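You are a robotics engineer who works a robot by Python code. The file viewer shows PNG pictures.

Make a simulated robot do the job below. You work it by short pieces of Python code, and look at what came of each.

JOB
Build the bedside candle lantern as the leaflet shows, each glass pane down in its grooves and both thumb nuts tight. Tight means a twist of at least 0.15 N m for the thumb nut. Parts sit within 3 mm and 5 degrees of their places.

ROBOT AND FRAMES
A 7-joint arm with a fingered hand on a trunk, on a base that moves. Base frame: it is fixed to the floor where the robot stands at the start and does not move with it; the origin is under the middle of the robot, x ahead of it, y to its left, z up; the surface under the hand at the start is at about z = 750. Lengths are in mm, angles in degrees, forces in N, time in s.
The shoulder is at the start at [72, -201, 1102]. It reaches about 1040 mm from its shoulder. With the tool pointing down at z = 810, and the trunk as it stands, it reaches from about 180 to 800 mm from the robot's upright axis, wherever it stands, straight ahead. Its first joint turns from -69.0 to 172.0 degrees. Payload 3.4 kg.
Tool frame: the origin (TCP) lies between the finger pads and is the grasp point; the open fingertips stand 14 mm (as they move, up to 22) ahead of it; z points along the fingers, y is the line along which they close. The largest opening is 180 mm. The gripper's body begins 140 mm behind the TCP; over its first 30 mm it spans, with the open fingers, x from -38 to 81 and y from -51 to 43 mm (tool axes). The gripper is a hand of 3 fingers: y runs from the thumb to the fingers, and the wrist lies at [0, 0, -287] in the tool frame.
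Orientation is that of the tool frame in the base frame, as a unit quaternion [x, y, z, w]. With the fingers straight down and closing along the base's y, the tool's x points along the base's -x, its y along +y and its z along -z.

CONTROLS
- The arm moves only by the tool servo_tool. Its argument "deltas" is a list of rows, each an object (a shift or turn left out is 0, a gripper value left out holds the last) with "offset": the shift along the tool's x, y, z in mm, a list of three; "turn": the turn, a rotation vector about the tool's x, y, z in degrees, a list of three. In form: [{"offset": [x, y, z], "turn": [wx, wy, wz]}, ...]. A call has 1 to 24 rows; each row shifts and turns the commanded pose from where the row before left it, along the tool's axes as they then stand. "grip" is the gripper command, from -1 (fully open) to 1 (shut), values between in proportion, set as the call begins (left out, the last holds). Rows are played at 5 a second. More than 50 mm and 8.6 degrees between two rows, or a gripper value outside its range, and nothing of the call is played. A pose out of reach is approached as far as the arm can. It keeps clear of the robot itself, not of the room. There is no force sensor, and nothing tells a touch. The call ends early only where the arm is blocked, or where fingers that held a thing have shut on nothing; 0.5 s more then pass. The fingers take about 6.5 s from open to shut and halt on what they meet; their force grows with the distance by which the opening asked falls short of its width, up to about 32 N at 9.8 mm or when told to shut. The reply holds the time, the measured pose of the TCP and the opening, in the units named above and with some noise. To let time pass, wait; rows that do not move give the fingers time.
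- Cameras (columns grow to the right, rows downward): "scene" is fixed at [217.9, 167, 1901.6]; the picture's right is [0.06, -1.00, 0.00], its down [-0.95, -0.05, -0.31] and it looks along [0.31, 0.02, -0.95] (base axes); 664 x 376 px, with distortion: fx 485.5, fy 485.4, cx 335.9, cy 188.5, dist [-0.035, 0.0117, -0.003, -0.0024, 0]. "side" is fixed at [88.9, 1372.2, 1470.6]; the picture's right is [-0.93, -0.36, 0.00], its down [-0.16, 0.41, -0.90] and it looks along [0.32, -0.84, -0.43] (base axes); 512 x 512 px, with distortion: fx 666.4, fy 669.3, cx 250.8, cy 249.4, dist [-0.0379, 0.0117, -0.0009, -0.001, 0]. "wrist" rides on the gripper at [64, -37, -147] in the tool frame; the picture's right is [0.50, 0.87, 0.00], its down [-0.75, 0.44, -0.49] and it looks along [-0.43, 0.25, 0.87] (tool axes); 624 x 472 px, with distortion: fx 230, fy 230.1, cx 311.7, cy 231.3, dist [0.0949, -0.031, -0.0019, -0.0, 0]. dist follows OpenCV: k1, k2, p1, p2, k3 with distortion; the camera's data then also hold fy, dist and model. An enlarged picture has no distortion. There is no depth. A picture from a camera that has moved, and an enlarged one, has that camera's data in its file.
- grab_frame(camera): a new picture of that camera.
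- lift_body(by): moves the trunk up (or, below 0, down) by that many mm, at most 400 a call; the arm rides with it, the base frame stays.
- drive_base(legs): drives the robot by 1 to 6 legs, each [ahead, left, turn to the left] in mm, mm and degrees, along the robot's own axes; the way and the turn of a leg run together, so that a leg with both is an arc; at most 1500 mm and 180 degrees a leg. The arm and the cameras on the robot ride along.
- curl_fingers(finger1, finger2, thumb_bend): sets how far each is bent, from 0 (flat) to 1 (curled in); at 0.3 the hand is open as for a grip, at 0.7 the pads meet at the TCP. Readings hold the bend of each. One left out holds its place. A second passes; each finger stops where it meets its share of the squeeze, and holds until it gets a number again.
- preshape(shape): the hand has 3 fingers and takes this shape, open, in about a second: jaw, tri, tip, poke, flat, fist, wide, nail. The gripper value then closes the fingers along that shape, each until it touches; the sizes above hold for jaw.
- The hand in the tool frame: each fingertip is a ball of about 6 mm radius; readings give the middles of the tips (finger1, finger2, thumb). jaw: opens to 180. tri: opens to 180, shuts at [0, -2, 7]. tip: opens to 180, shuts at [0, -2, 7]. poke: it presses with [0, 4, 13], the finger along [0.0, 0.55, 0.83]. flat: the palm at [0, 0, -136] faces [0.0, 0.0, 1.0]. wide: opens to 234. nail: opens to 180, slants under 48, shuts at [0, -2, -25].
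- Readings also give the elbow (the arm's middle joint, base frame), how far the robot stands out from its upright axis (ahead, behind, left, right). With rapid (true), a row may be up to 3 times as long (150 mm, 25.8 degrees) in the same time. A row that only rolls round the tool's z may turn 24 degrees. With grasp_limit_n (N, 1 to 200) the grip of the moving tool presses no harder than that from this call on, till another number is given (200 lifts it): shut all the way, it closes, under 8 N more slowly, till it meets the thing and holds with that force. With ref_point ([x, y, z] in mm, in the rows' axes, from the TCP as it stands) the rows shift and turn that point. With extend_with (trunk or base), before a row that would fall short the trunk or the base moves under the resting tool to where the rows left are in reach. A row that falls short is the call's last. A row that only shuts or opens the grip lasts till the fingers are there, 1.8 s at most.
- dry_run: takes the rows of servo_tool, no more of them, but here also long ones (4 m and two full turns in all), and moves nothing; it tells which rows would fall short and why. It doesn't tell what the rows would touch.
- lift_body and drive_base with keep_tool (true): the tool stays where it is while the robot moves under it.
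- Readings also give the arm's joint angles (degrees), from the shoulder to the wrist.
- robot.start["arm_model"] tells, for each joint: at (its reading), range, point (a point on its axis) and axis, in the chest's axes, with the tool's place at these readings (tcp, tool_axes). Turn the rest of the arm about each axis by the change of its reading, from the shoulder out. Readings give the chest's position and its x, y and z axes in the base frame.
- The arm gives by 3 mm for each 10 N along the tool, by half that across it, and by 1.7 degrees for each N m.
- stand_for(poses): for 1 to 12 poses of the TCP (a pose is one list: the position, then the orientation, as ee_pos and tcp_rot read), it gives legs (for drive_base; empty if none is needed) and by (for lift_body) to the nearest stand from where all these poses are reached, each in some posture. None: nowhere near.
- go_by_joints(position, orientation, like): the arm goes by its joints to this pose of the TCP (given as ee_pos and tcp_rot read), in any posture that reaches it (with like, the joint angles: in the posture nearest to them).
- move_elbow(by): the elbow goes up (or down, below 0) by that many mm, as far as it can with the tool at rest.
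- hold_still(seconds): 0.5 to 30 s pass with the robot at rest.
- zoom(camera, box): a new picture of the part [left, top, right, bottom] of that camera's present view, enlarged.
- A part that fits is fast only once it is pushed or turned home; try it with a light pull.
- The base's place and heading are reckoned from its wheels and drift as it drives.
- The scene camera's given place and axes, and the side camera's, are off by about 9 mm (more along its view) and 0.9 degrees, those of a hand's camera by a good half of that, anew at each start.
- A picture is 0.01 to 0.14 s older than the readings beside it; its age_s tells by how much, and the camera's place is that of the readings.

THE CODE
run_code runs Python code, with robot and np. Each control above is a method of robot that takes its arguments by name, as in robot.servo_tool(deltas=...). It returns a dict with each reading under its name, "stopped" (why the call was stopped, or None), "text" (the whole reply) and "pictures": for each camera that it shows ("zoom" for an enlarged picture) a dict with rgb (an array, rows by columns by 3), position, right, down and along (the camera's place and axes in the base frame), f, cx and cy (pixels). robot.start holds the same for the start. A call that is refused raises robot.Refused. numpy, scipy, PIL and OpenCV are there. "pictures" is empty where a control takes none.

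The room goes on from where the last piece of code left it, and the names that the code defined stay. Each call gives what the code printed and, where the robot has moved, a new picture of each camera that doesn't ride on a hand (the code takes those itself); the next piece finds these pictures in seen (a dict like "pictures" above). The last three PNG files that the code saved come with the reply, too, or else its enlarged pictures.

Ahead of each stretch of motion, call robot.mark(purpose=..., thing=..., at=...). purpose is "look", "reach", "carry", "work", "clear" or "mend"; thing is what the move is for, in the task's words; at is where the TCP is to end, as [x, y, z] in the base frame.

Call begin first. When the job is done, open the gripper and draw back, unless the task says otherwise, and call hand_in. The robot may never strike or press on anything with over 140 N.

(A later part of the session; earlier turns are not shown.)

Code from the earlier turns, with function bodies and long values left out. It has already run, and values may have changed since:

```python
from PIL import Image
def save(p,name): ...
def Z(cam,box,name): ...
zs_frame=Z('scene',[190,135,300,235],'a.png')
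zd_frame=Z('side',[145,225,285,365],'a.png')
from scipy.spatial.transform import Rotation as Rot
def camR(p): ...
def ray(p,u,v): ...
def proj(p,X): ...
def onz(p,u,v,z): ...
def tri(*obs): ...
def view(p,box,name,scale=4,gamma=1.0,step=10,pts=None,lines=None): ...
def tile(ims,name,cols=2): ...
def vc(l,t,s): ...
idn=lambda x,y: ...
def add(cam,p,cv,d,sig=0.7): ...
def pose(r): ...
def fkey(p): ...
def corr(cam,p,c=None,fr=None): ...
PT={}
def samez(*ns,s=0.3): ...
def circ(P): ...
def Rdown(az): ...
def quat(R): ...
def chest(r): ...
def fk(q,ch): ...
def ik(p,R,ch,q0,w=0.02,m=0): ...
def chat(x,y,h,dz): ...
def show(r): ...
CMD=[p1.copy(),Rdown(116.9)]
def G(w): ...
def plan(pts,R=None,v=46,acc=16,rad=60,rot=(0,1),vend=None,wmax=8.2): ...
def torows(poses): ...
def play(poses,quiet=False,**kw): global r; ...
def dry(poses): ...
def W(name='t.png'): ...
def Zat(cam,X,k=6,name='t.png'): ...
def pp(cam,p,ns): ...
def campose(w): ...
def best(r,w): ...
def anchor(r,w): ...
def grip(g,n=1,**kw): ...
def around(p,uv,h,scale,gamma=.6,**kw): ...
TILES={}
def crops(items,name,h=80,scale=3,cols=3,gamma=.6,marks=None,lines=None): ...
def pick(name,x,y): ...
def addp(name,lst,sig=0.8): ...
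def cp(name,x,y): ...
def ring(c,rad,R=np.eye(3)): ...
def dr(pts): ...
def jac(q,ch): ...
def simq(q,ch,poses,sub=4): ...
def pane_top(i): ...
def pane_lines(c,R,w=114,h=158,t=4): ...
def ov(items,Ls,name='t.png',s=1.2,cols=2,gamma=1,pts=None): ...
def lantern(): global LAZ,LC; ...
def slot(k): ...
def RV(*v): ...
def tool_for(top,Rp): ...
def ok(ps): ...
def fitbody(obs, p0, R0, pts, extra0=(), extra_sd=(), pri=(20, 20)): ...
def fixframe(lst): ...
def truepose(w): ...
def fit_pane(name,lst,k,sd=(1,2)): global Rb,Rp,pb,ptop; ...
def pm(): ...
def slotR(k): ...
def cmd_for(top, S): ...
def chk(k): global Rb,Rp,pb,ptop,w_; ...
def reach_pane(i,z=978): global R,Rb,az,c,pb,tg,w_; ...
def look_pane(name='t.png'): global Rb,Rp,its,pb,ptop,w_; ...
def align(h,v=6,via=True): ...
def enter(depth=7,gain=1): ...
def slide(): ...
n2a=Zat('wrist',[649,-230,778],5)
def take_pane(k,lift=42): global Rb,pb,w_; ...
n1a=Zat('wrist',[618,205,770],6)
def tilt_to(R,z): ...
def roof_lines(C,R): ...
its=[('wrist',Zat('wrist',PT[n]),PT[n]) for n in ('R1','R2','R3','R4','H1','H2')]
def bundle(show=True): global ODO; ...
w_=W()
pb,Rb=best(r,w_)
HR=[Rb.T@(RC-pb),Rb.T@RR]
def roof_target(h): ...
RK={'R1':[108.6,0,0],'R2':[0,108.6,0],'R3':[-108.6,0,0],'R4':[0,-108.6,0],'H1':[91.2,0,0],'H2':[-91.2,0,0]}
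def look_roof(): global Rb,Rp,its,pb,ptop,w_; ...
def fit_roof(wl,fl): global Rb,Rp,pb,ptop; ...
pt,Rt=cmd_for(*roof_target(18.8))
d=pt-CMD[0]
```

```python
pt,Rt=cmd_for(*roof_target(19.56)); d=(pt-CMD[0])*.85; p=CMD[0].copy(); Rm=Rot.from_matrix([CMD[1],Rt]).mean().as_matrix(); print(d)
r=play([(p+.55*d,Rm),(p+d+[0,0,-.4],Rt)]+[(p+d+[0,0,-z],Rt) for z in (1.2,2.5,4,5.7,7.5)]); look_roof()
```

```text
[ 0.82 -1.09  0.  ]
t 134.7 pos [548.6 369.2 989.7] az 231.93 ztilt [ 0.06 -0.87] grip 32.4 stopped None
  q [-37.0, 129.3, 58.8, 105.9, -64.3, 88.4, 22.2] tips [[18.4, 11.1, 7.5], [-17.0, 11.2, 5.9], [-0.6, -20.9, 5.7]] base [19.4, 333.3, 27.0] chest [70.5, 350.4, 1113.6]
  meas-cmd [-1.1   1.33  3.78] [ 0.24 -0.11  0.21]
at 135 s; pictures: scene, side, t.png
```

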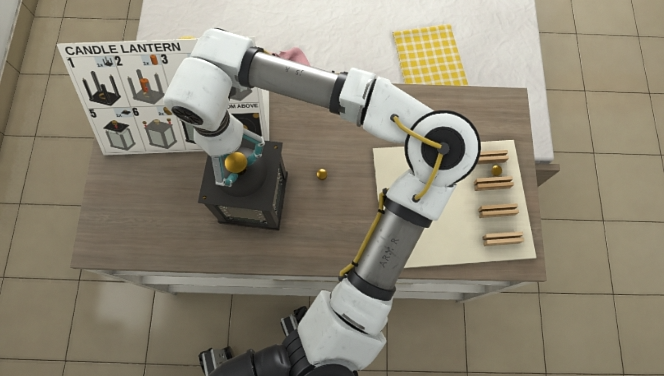

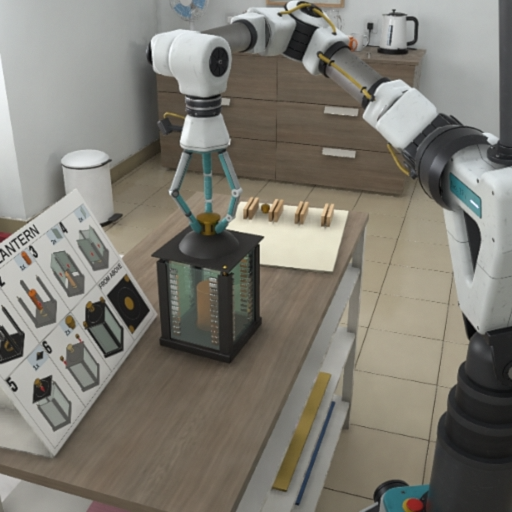

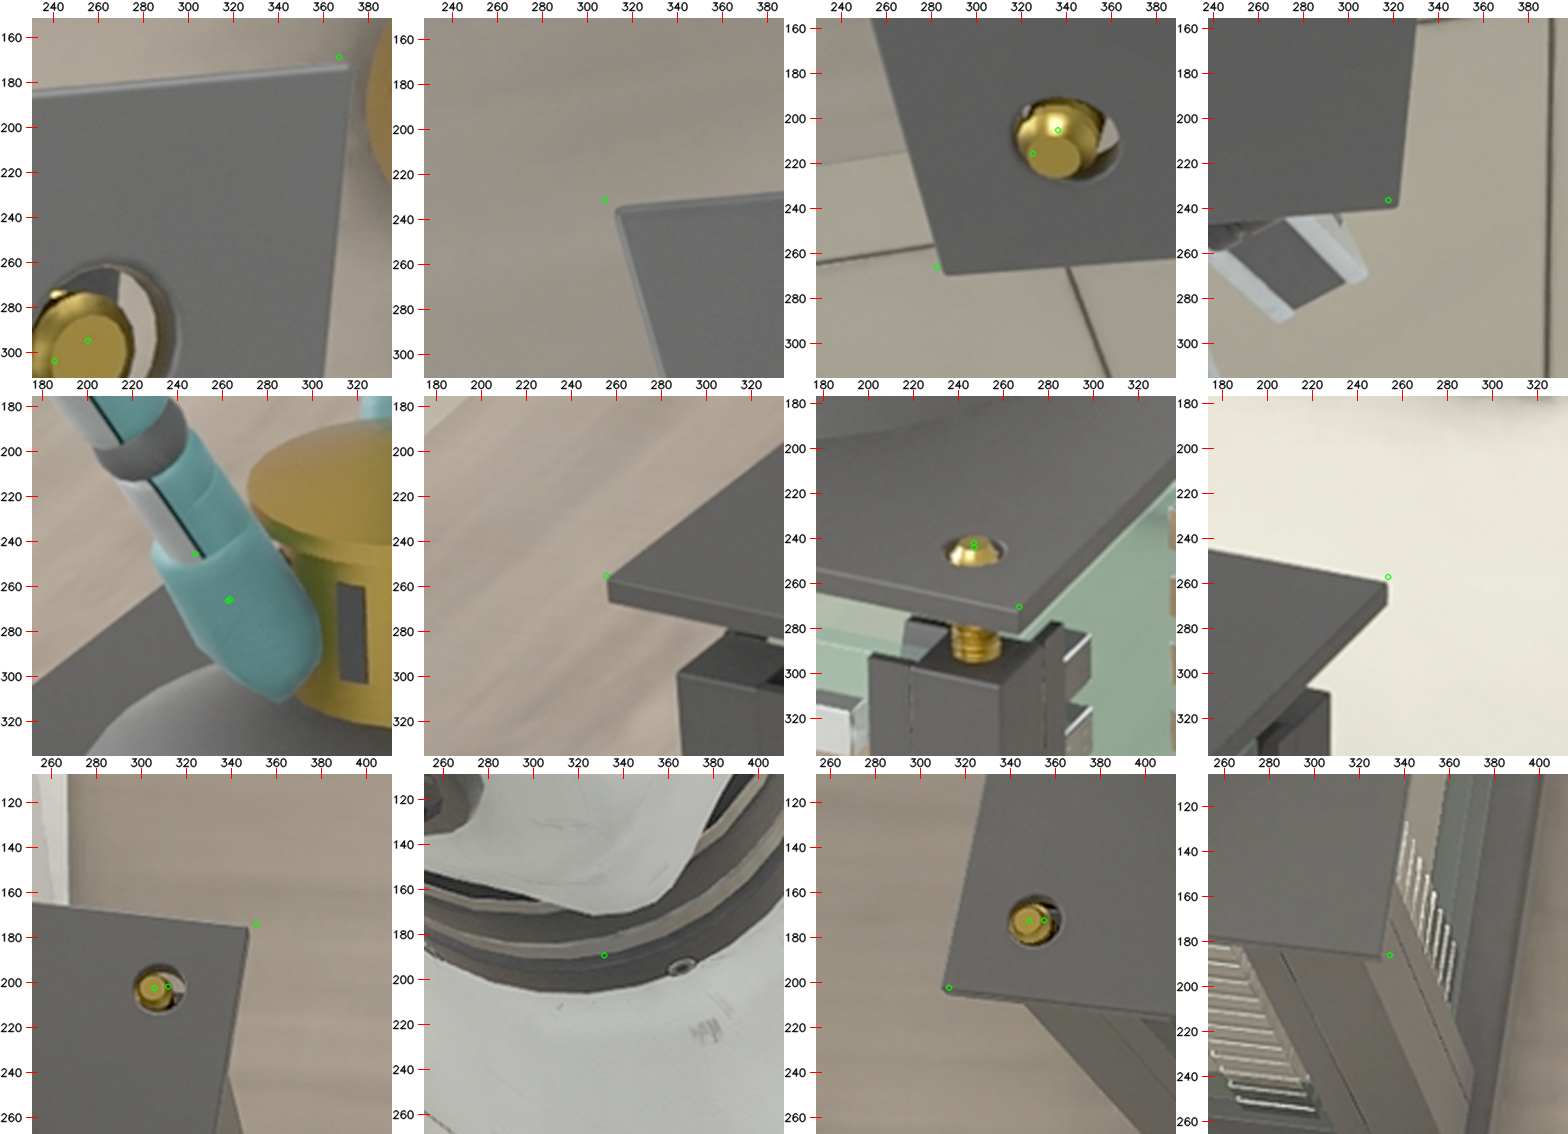

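```python
r=play(plan([CMD[0]+[0,.4,-13.8]],v=4,acc=2,vend=1.2)); look_roof(); print(pb,ptop)
```

```text
t 136.0 pos [547.2 369.5 977.9] az 231.93 ztilt [-0.01 -0.72] grip 33.0 stopped None
  q [-38.5, 128.8, 59.2, 106.7, -65.5, 87.6, 22.8] tips [[18.5, 10.4, 6.6], [-18.4, 10.2, 6.2], [-0.6, -20.9, 5.7]] base [19.5, 333.3, 27.0] chest [69.8, 350.3, 1114.3]
  meas-cmd [-2.5   1.23  5.78] [ 0.38 -0.04  0.21]
[546.75 369.49 978.67] [546.86 368.07 933.48]
at 136 s; pictures: scene, side, t.png
```

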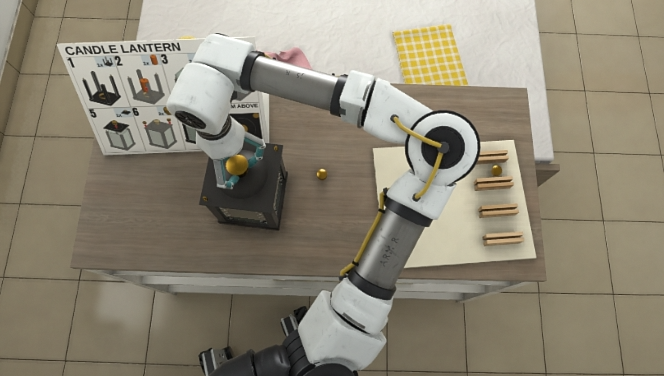

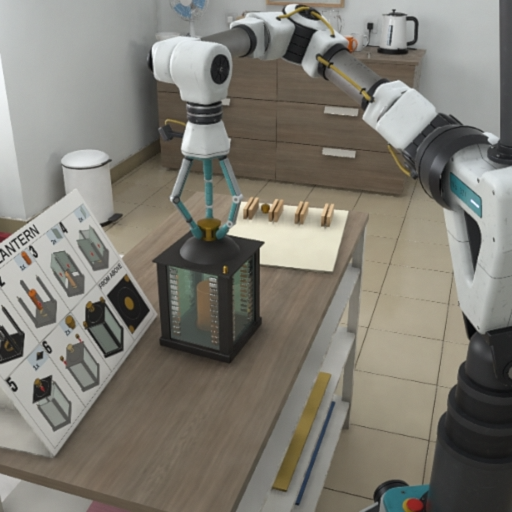

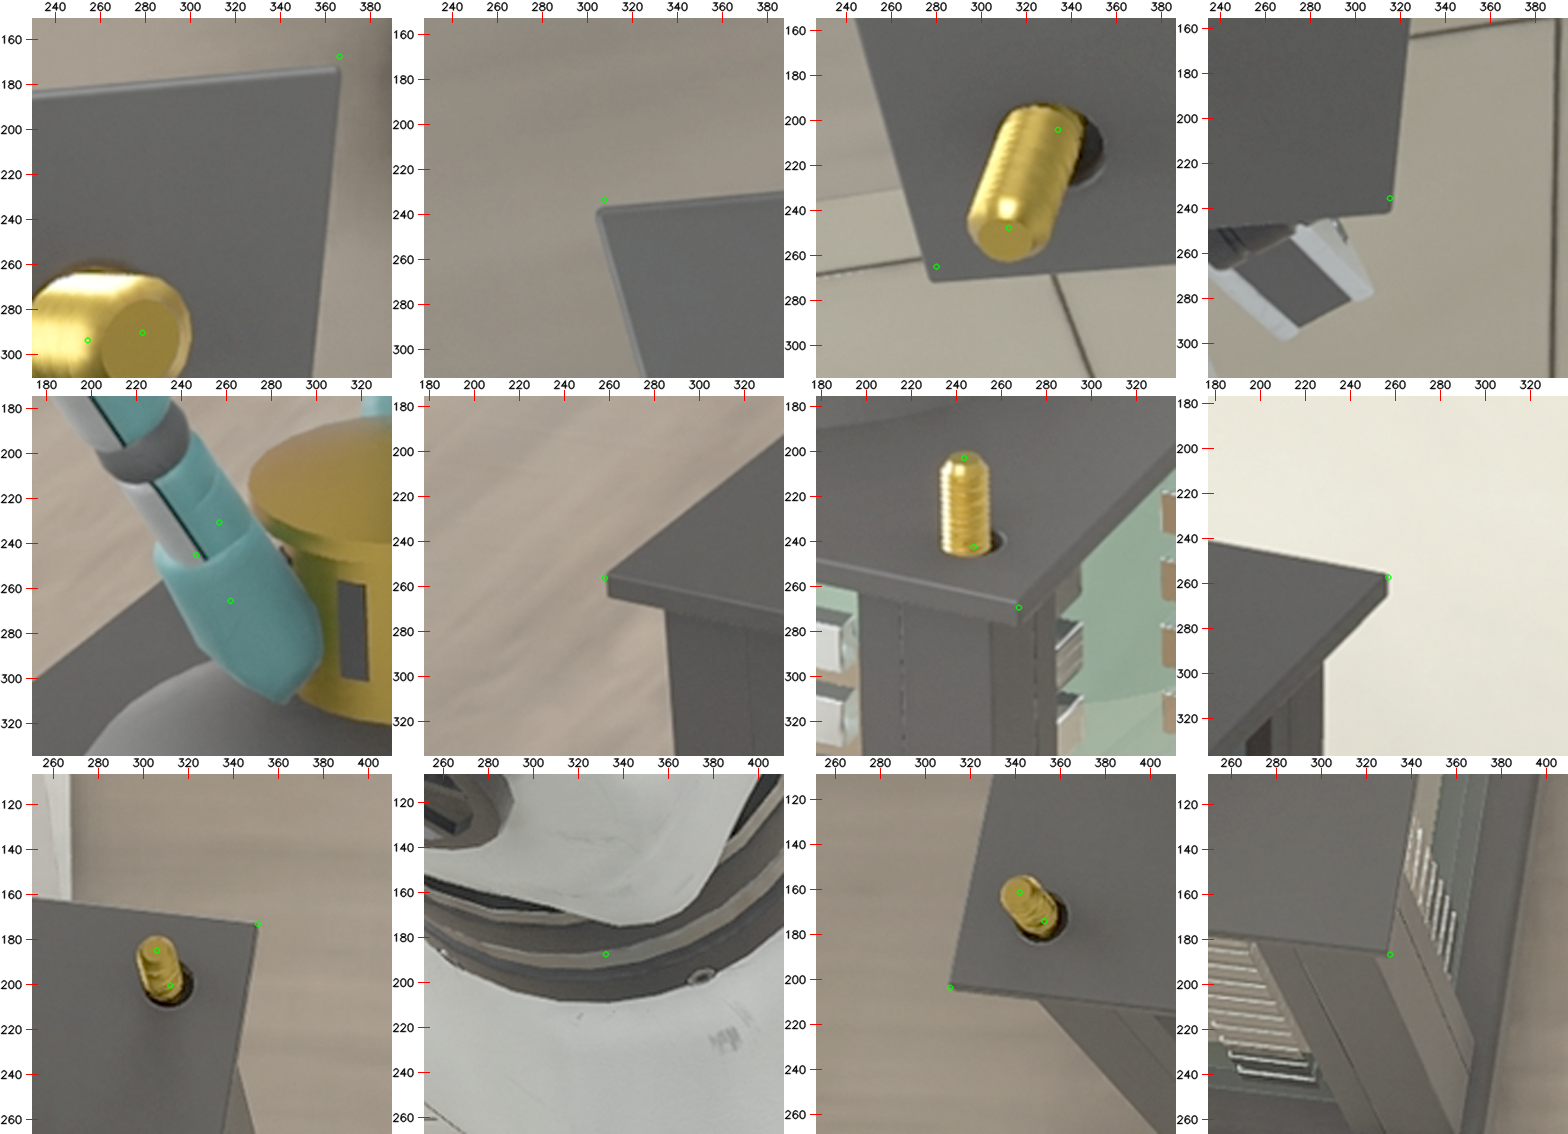

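```python
addp('t.png',[('SA',140,341),('SB',1004,241)],1.0)
robot.mark(purpose='clear',thing='roof',at=(pb+[0,0,50]).tolist())
r=grip(G(58))
def nut_lines(B,R=np.eye(3)): return [ring(np.array(B)+R[:,2]*h_,r_,R) for h_,r_ in NG]
NG=[(0,7.5),(8,12.6),(18,12.6),(21,.3)]
N1=np.array([616.8,204.6,749.5]); N2=np.array([648.5,-230.5,758.])
ims=[]
for c_,p,N in (('side',zd_frame,N1),('scene',zs_frame,N1),('wrist',n1a,N1),('side',Zat('side',N2),N2),('scene',Zat('scene',N2),N2),('wrist',n2a,N2)):
    q=corr(c_,p); h_=40 if c_!='wrist' else 80; ims.append(around(p,proj(q,N+[0,0,11])[0],h_,200/h_,.8,lines=[proj(q,L) for L in nut_lines(N)])[0])
tile(ims,'t.png',3)
```

```text
t 137.5 pos [547.5 369.5 975.1] az 231.93 ztilt [ 0.06 -0.87] grip 57.6 stopped None
  q [-38.6, 128.9, 59.0, 106.9, -65.6, 87.4, 22.8] tips [[29.5, 18.8, 6.9], [-29.4, 16.5, 7.5], [-0.7, -34.8, 7.0]] base [19.4, 333.3, 27.0] chest [70.2, 350.6, 1113.9]
  meas-cmd [-2.2   1.23  2.98] [ 0.24 -0.11  0.21]
at 137 s; pictures: scene, side, t.png
```

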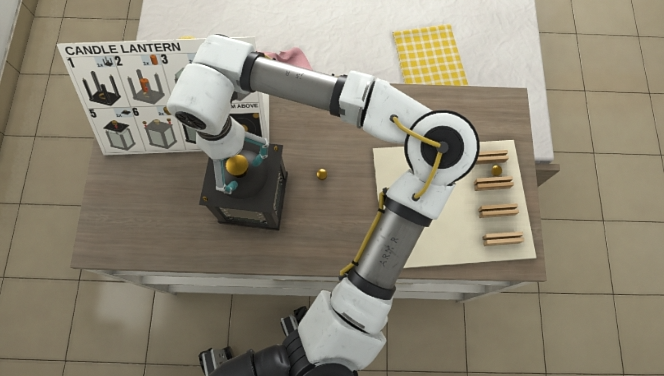

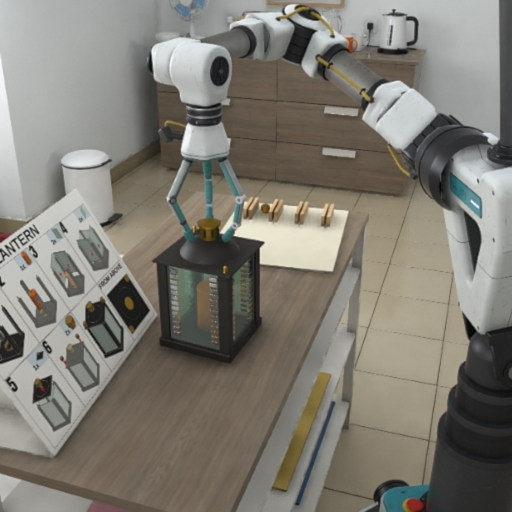

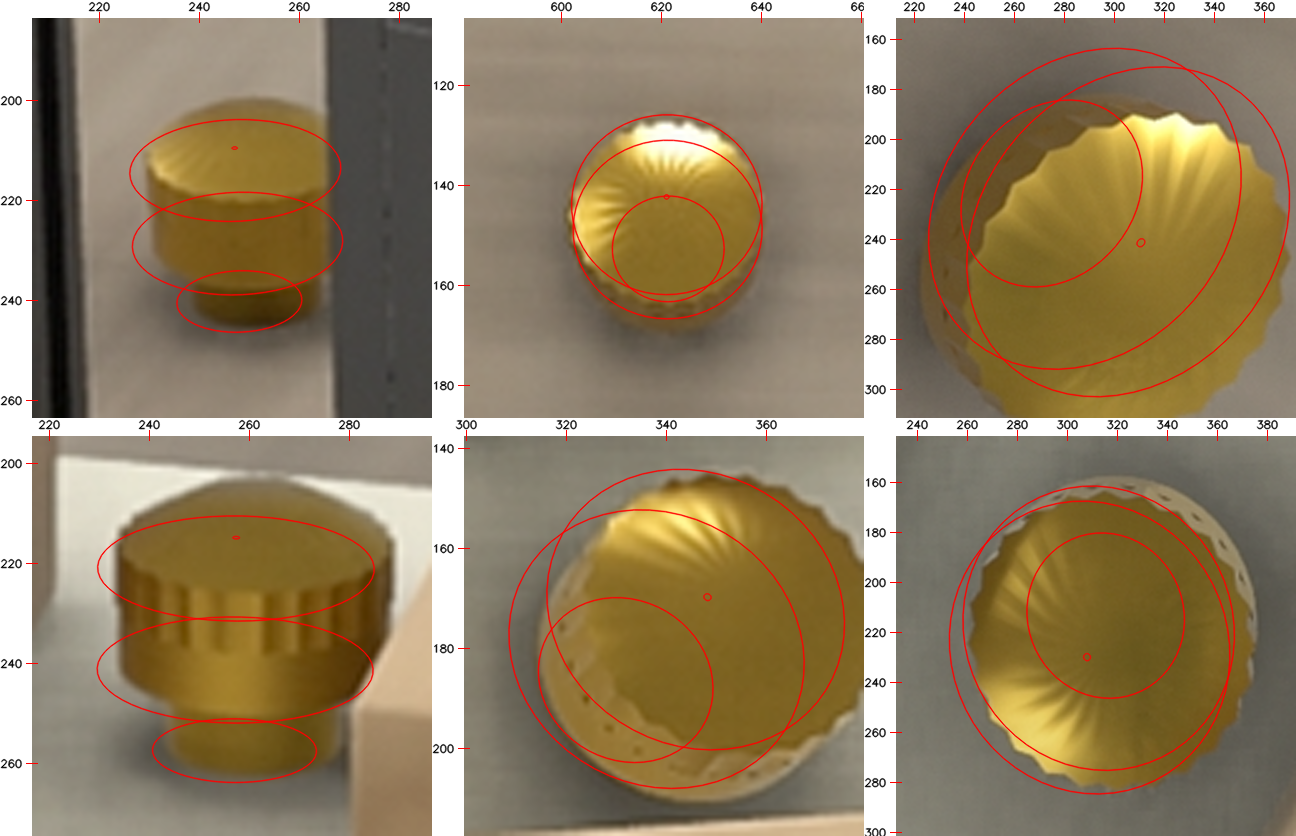

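```python
NG=[(0,7.5),(8.3,12.5),(20.3,12.5),(25,.3)]
N1=np.array([615.5,205.,749.8]); N2=np.array([646.9,-231.7,758.3])
OFF=np.array([-1.2,1.4,2.4]); tg=N1+[0,0,23.5]; t=tg-OFF
robot.mark(purpose='reach',thing='thumb nut',at=tg.tolist())
ps=plan([CMD[0]+[0,0,58],[t[0],t[1]-4,1015],t+[0,0,32]],Rdown(268),rad=[22,70],rot=(.08,.55),acc=9,vend=5); print(len(ps))
assert len(ps)<=24 and ok(ps)
r=play(ps)
def look_nut(N,R=np.eye(3),cams=('wrist','scene','side'),extra=()):
    global w_,pb,Rb,its
    w_=W(); pb,Rb=best(r,w_); X=np.array(N)+[0,0,13]; ims=[]; its=[]
    for c_ in cams:
        p=Zat(c_,X,6 if c_!='wrist' else 3); its.append((c_,p,X))
    crops(its,'t.png',h=80,scale=3,gamma=.8,lines=nut_lines(N,R)+list(extra),marks=[pb+Rb@np.array(t) for t in r['fingertips']])
look_nut(N1); print(pb-N1)
```

```text
15
t 140.8 pos [616.7 206.6 806.2] az 267.82 ztilt [-0.12 -0.34] grip 57.6 stopped None
  q [-46.6, 103.4, 50.7, 107.6, -85.4, 81.7, -32.9] tips [[29.5, 18.8, 6.9], [-29.4, 16.5, 7.5], [-0.7, -34.8, 7.0]] base [19.4, 333.3, 26.9] chest [72.1, 349.7, 1105.1]
  meas-cmd [0.  3.  3.3] [-0.34  0.12 -0.18]
[ 0.11  0.61 56.95]
at 141 s; pictures: scene, side, t.png
```

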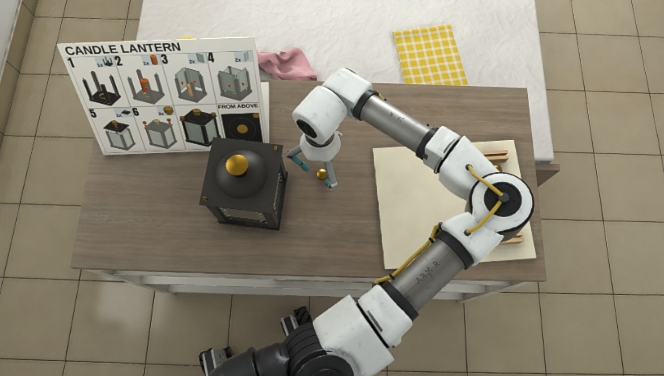

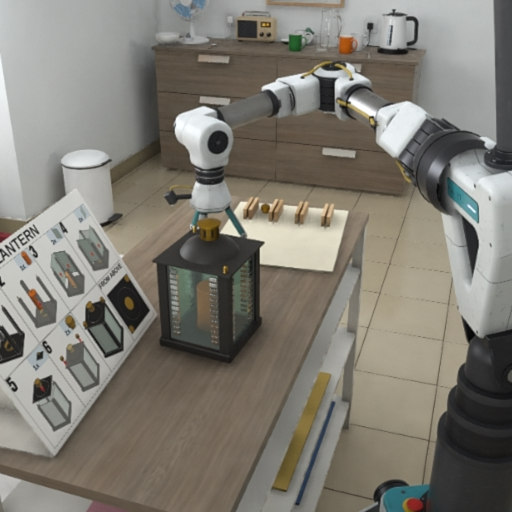

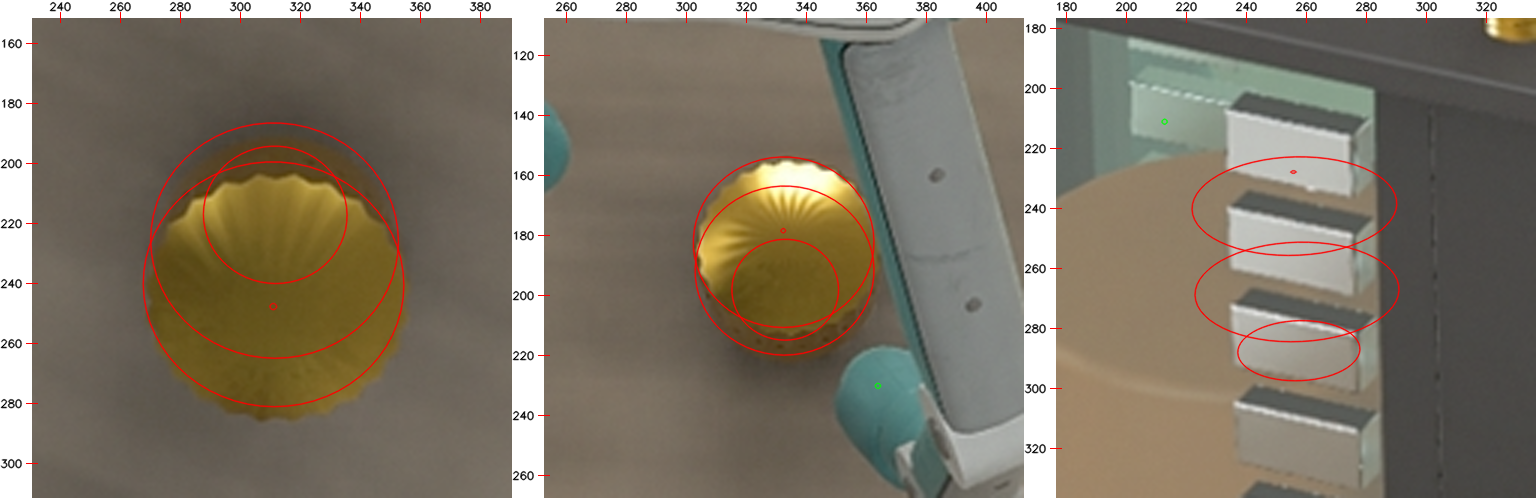

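```python
X=onz(*cp('t.png',276,297),770.1); a,A=campose(w_); e=(X-a)*[1,1,0]; print(X,e,onz(*cp('t.png',785,246),770.1))
t=CMD[0]+e+[0,0,N1[2]+23-pb[2]]
r=play(plan([t+[0,0,14],t],Rot.from_rotvec(np.radians([.2,-.1,0])).as_matrix()@CMD[1],v=9,acc=4,rad=8,vend=2),grip=G(34))
N1[:2]=[614.8,204.7]; look_nut(N1); print(pb-N1)
a_=Zat('wrist',N1+[0,0,15],5,'a.png')
```

```text
[614.76 204.32 770.1 ] [ 0.24 -0.31 -0.  ] [614.85 204.7  770.1 ]
t 142.3 pos [614.9 206.5 772.8] az 267.94 ztilt [0.24 0.34] grip 34.5 stopped None
  q [-49.1, 103.6, 48.3, 107.5, -87.1, 76.6, -32.7] tips [[19.7, 12.2, 7.0], [-20.6, 11.2, 6.4], [0.1, -23.3, 6.6]] base [19.4, 333.3, 27.0] chest [72.0, 349.7, 1105.0]
  meas-cmd [-2.04  3.21  3.85] [ 0.14 -0.13 -0.06]
[ 0.14  0.56 23.39]
at 142 s; pictures: scene, side, t.png, a.png
```

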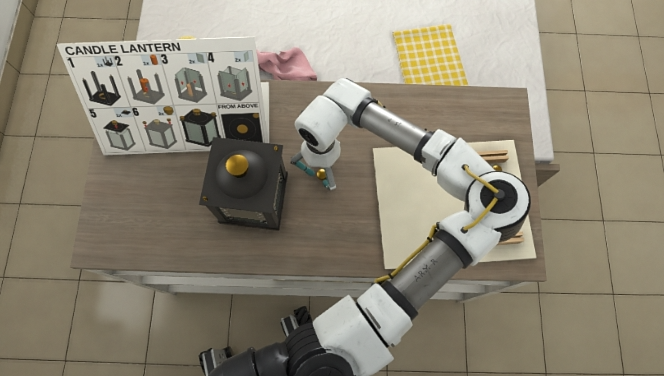

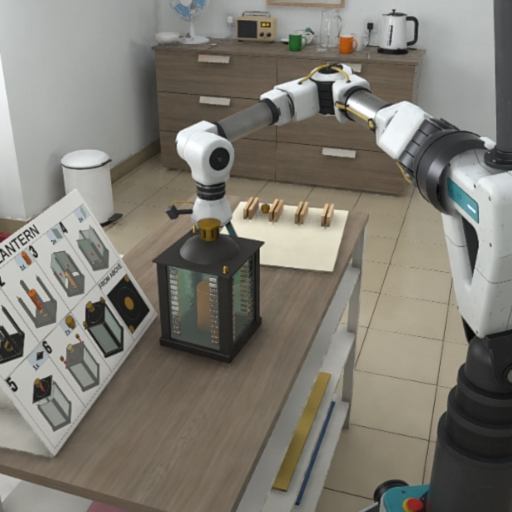

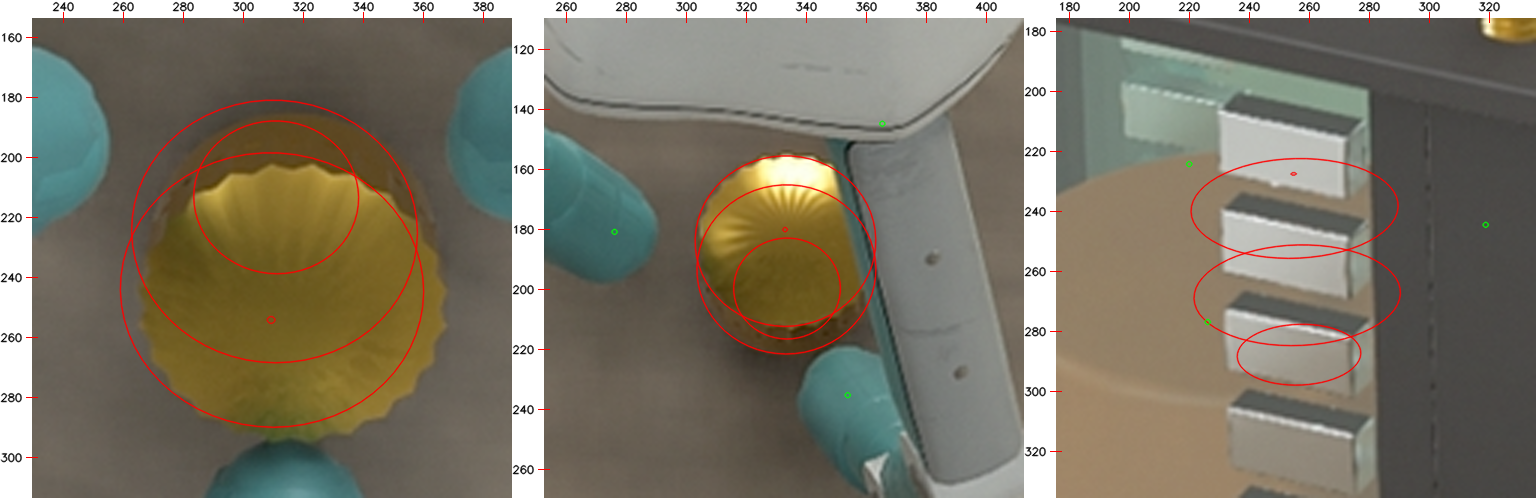

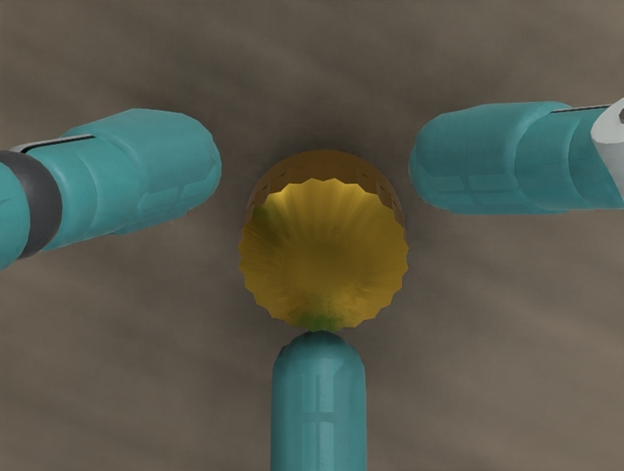

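```python
X=onz(*cp('t.png',293,302),770.1); a,A=campose(w_); e=(X-a)*[1,1,0]; print(e,A.T@e)
r=play([(CMD[0]+.8*e,CMD[1])]*7,grip=1,grasp_limit_n=10)
look_nut(N1); print(pb-N1); a_=Zat('wrist',N1+[0,0,15],5,'a.png')
```

```text
[ 0.01 -1.21 -0.  ] [ 0.05  1.21 -0.01]
t 144.7 pos [616.5 204.6 771.6] az 267.94 ztilt [0.35 0.34] grip 22.1 stopped None
  q [-49.0, 103.3, 48.3, 107.5, -87.2, 76.7, -33.0] tips [[14.0, 8.7, 7.1], [-13.5, 9.3, 6.7], [0.5, -15.3, 6.5]] base [19.4, 333.3, 27.0] chest [72.1, 349.7, 1105.0]
  meas-cmd [-0.45  2.27  2.65] [ 0.14 -0.25 -0.06]
[ 1.19 -0.62 23.  ]
at 145 s; pictures: scene, side, t.png, a.png
```

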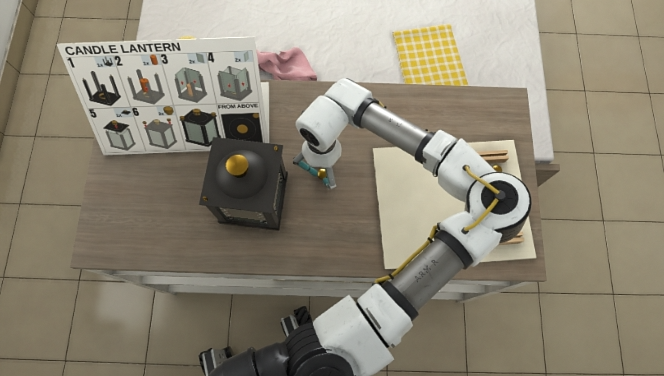

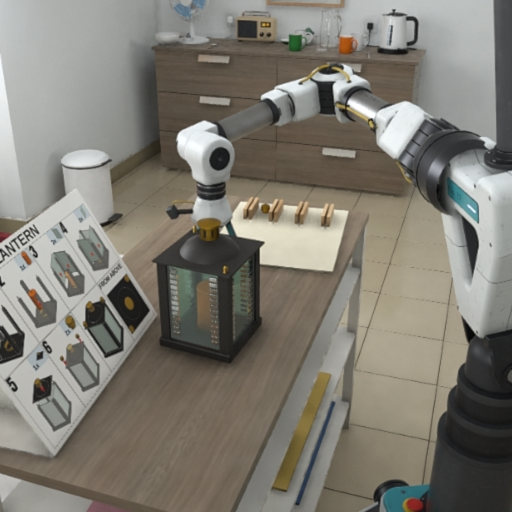

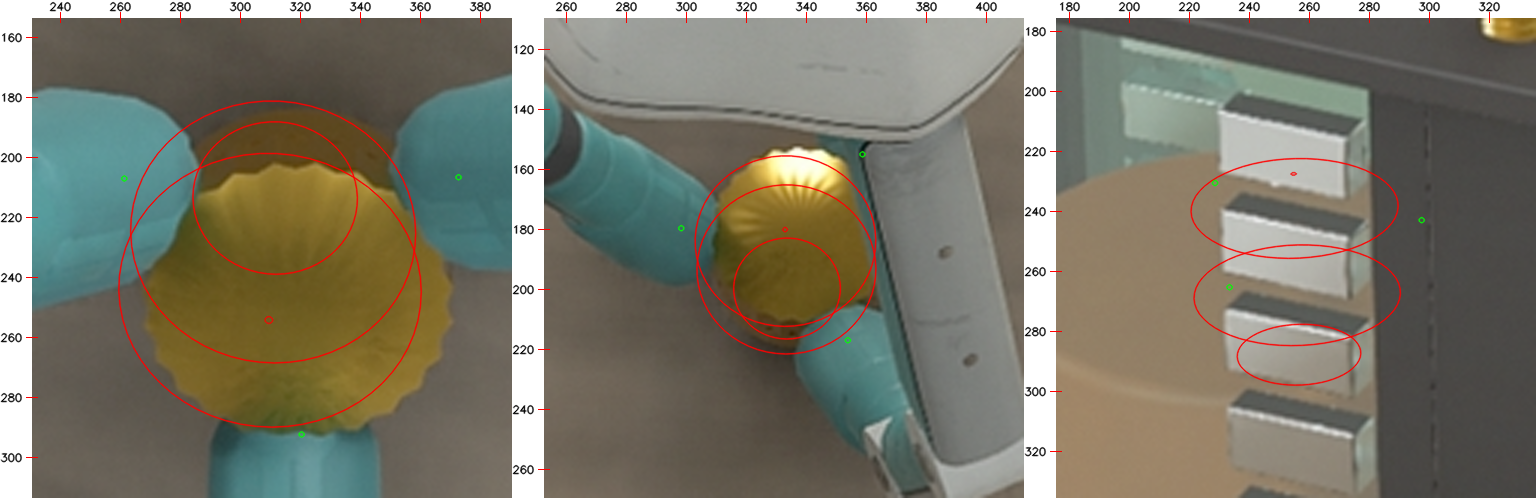

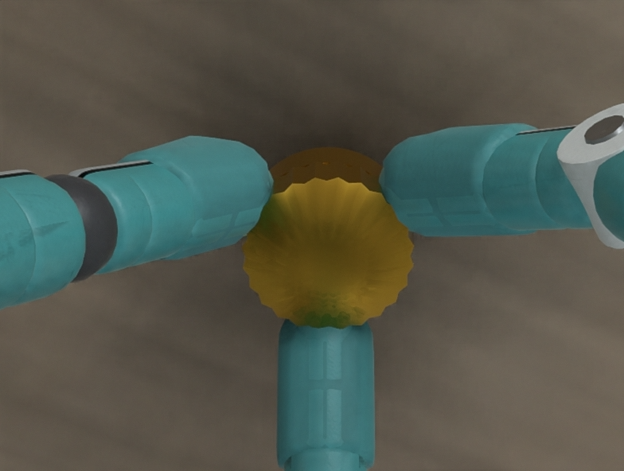

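```python
NZ=22.6; ST=PT['SA'].copy(); OFF=np.array([-1.3,1.8,3.0])
robot.mark(purpose='carry',thing='thumb nut',at=(ST+[0,0,NZ]).tolist())
t=ST+[0,0,NZ+9]-OFF
ps=plan([CMD[0]+[0,-4,50],[616,200,1000],t+[0,0,24],t],Rdown(41),v=26,acc=7,rad=[20,45,22],rot=(.06,.92),vend=3); print(len(ps))
assert len(ps)<=24 and ok(ps)
r=play(ps); print(r['text'].split('\n')[9:10])
def look_held(k_=6):
    global w_,pb,Rb,its,NB
    w_=W(); pb,Rb=best(r,w_); NB=pb+Rb@[0,0,NZ]; X=NB+[0,0,4]
    its=[(c_,Zat(c_,X,6 if c_!='wrist' else 3),X) for c_ in ('wrist','scene','side')]
    crops(its,'t.png',h=80,scale=3,gamma=.7,lines=nut_lines(NB)[:3],marks=[ST,ST-[0,0,12.8]])
    crops(its,'a.png',h=80,scale=3,gamma=.7)
    im=np.vstack([np.array(Image.open('t.png')),np.array(Image.open('a.png'))]); Image.fromarray(im).save('t.png'); import os; os.remove('a.png'); TILES['t.png'][0].extend(TILES['t.png'][0][:3])
    print('foot-stud',NB-ST)
look_held()
```

```text
22
t 149.5 pos [607.6 301.5 977.1] az 40.82 ztilt [-0.1   0.05] grip 22.1 stopped None
  q [-38.5, 119.2, 61.0, 101.1, -70.1, 94.4, -157.9] tips [[14.0, 8.7, 7.1], [-13.5, 9.3, 6.7], [0.5, -15.3, 6.5]] base [19.4, 333.3, 27.0] chest [72.9, 350.9, 1103.5]
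  meas-cmd [-1.68  2.67  2.23] [ 0.05  0.1  -0.18]
["joints allow a turn about the tool's z of: [350.0, -10.0]"]
foot-stud [0.14 0.23 8.41]
at 149 s; pictures: scene, side, t.png
```

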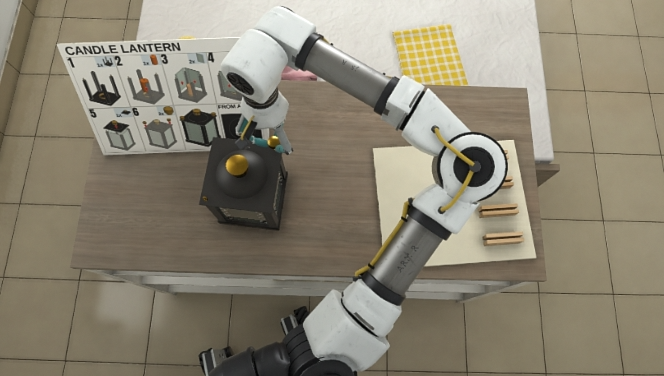

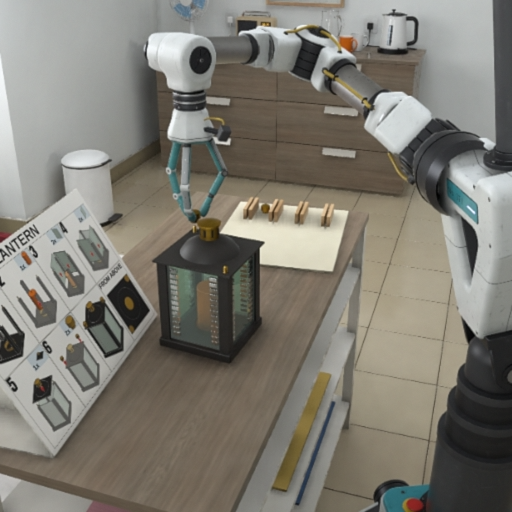

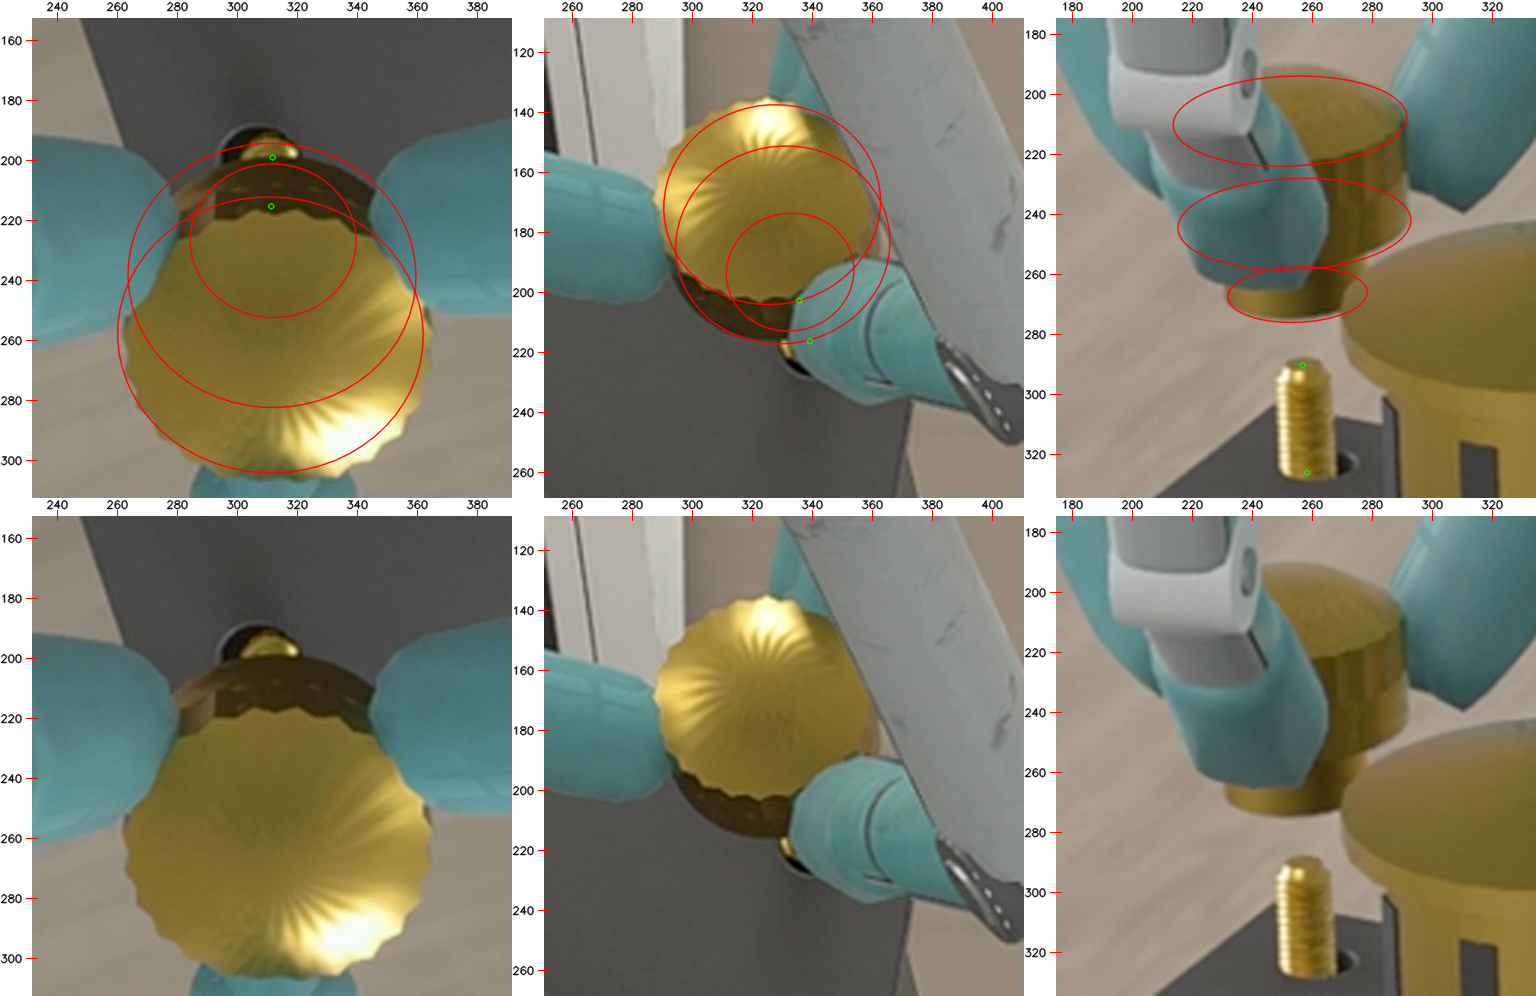

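```python
def nut_from_shift(ds,dd):
    X=NB+[0,0,14]; a=corr('scene',its[1][1]); b=corr('side',its[2][1])
    Y,e=tri((a,*(proj(a,X)[0]+ds)),(b,*(proj(b,X)[0]+dd))); print('foot-stud',Y-[0,0,14]-ST,e); return Y-[0,0,14]-ST
e=nut_from_shift([-2.6,-2],[-.8,-1.5])
t=CMD[0]-e*[.85,.85,1]+[0,0,-2]
r=play(plan([t+[0,0,6],t],v=3,acc=1.5,rad=4,vend=1)); look_held()
```

```text
foot-stud [0.24 1.01 9.33] [0.21, 0.21]
t 150.9 pos [607.5 301.4 965.7] az 40.82 ztilt [-0.1   0.05] grip 22.2 stopped None
  q [-39.0, 118.7, 60.2, 101.9, -70.7, 93.2, -157.8] tips [[14.0, 8.7, 7.1], [-13.5, 9.3, 6.7], [0.5, -15.3, 6.5]] base [19.4, 333.3, 27.0] chest [73.0, 351.0, 1103.4]
  meas-cmd [-1.58  3.42  2.16] [ 0.05  0.1  -0.18]
foot-stud [-0.12 -0.33 -2.91]
at 151 s; pictures: scene, side, t.png
```

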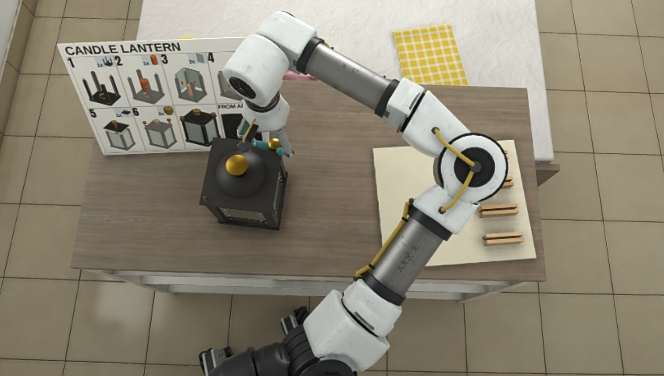

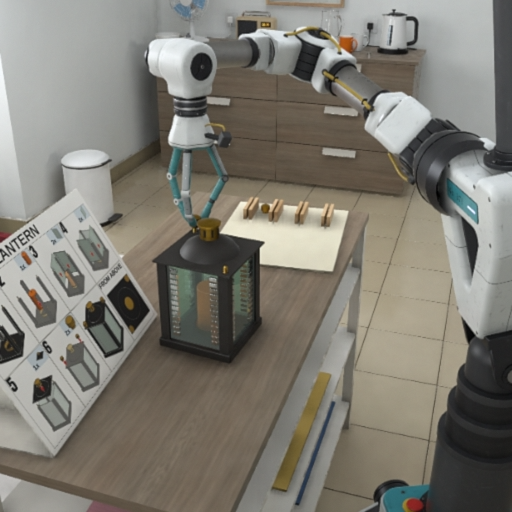

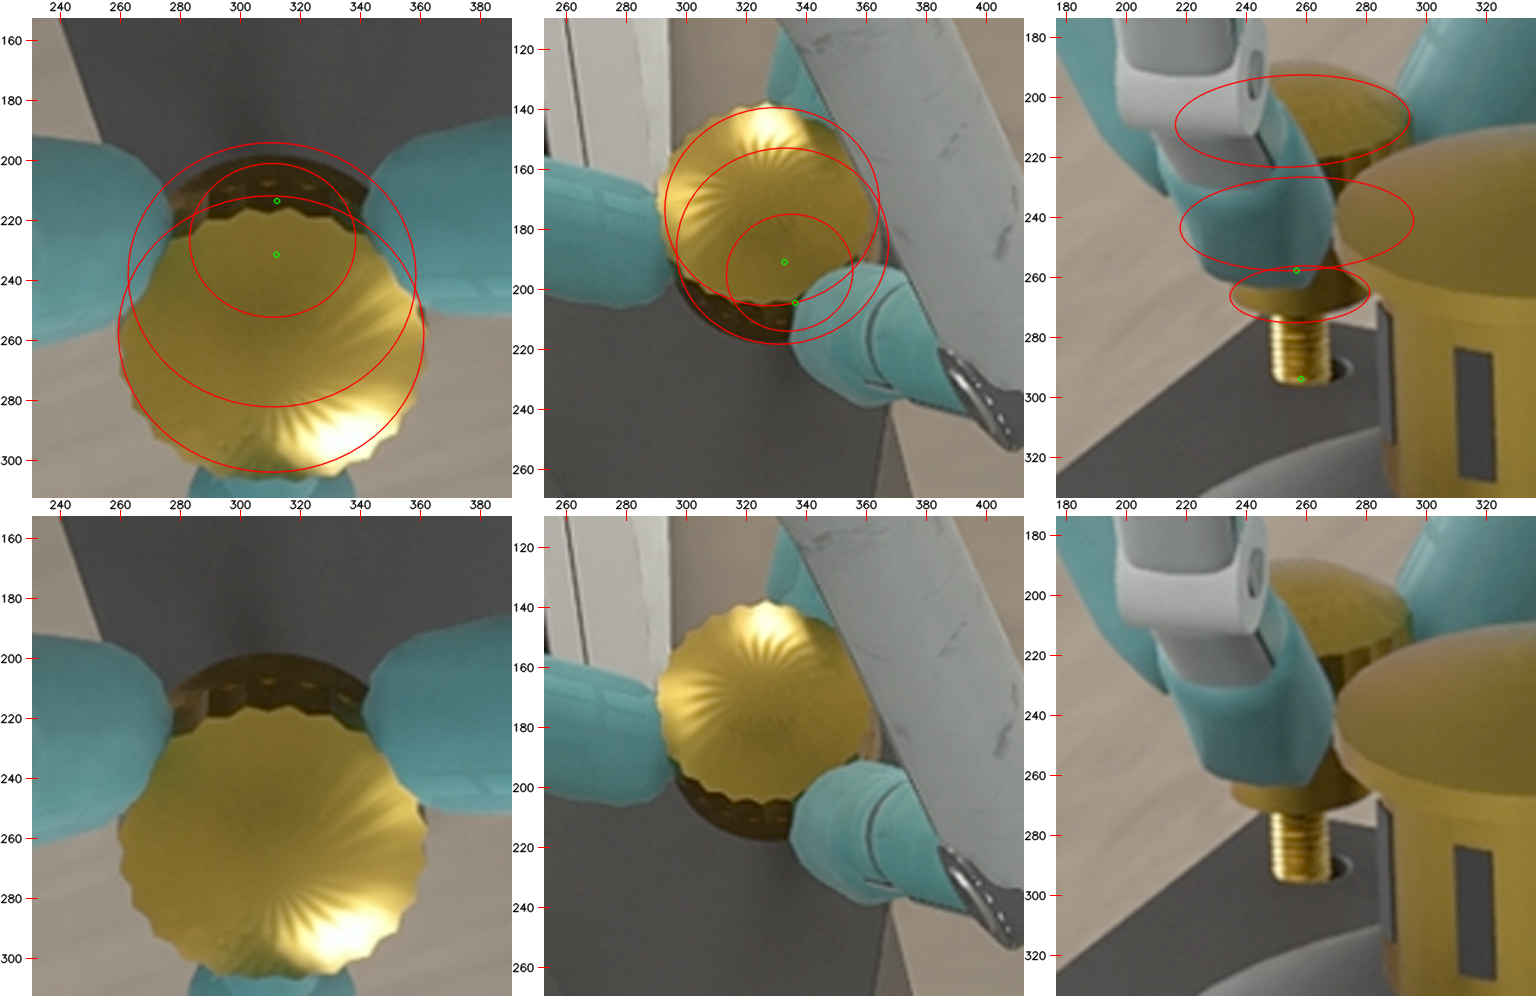

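```python
robot.mark(purpose='work',thing='thumb nut',at=(ST+[0,0,NZ-12.8]).tolist())
r=play(plan([CMD[0]+[0,-.3,-3.5]],v=1.5,acc=1,vend=.8)); look_held()
```

```text
t 151.7 pos [608.2 300.2 961.4] az 40.82 ztilt [-0.1   0.05] grip 22.2 stopped None
  q [-39.1, 118.5, 60.1, 102.2, -71.0, 92.9, -157.8] tips [[14.0, 8.7, 7.1], [-13.5, 9.3, 6.7], [-0.2, -14.5, 5.2]] base [19.4, 333.3, 27.0] chest [72.9, 350.9, 1103.4]
  meas-cmd [-0.88  2.52  1.36] [ 0.05  0.1  -0.18]
foot-stud [-0.13 -1.28 -6.54]
at 152 s; pictures: scene, side, t.png
```

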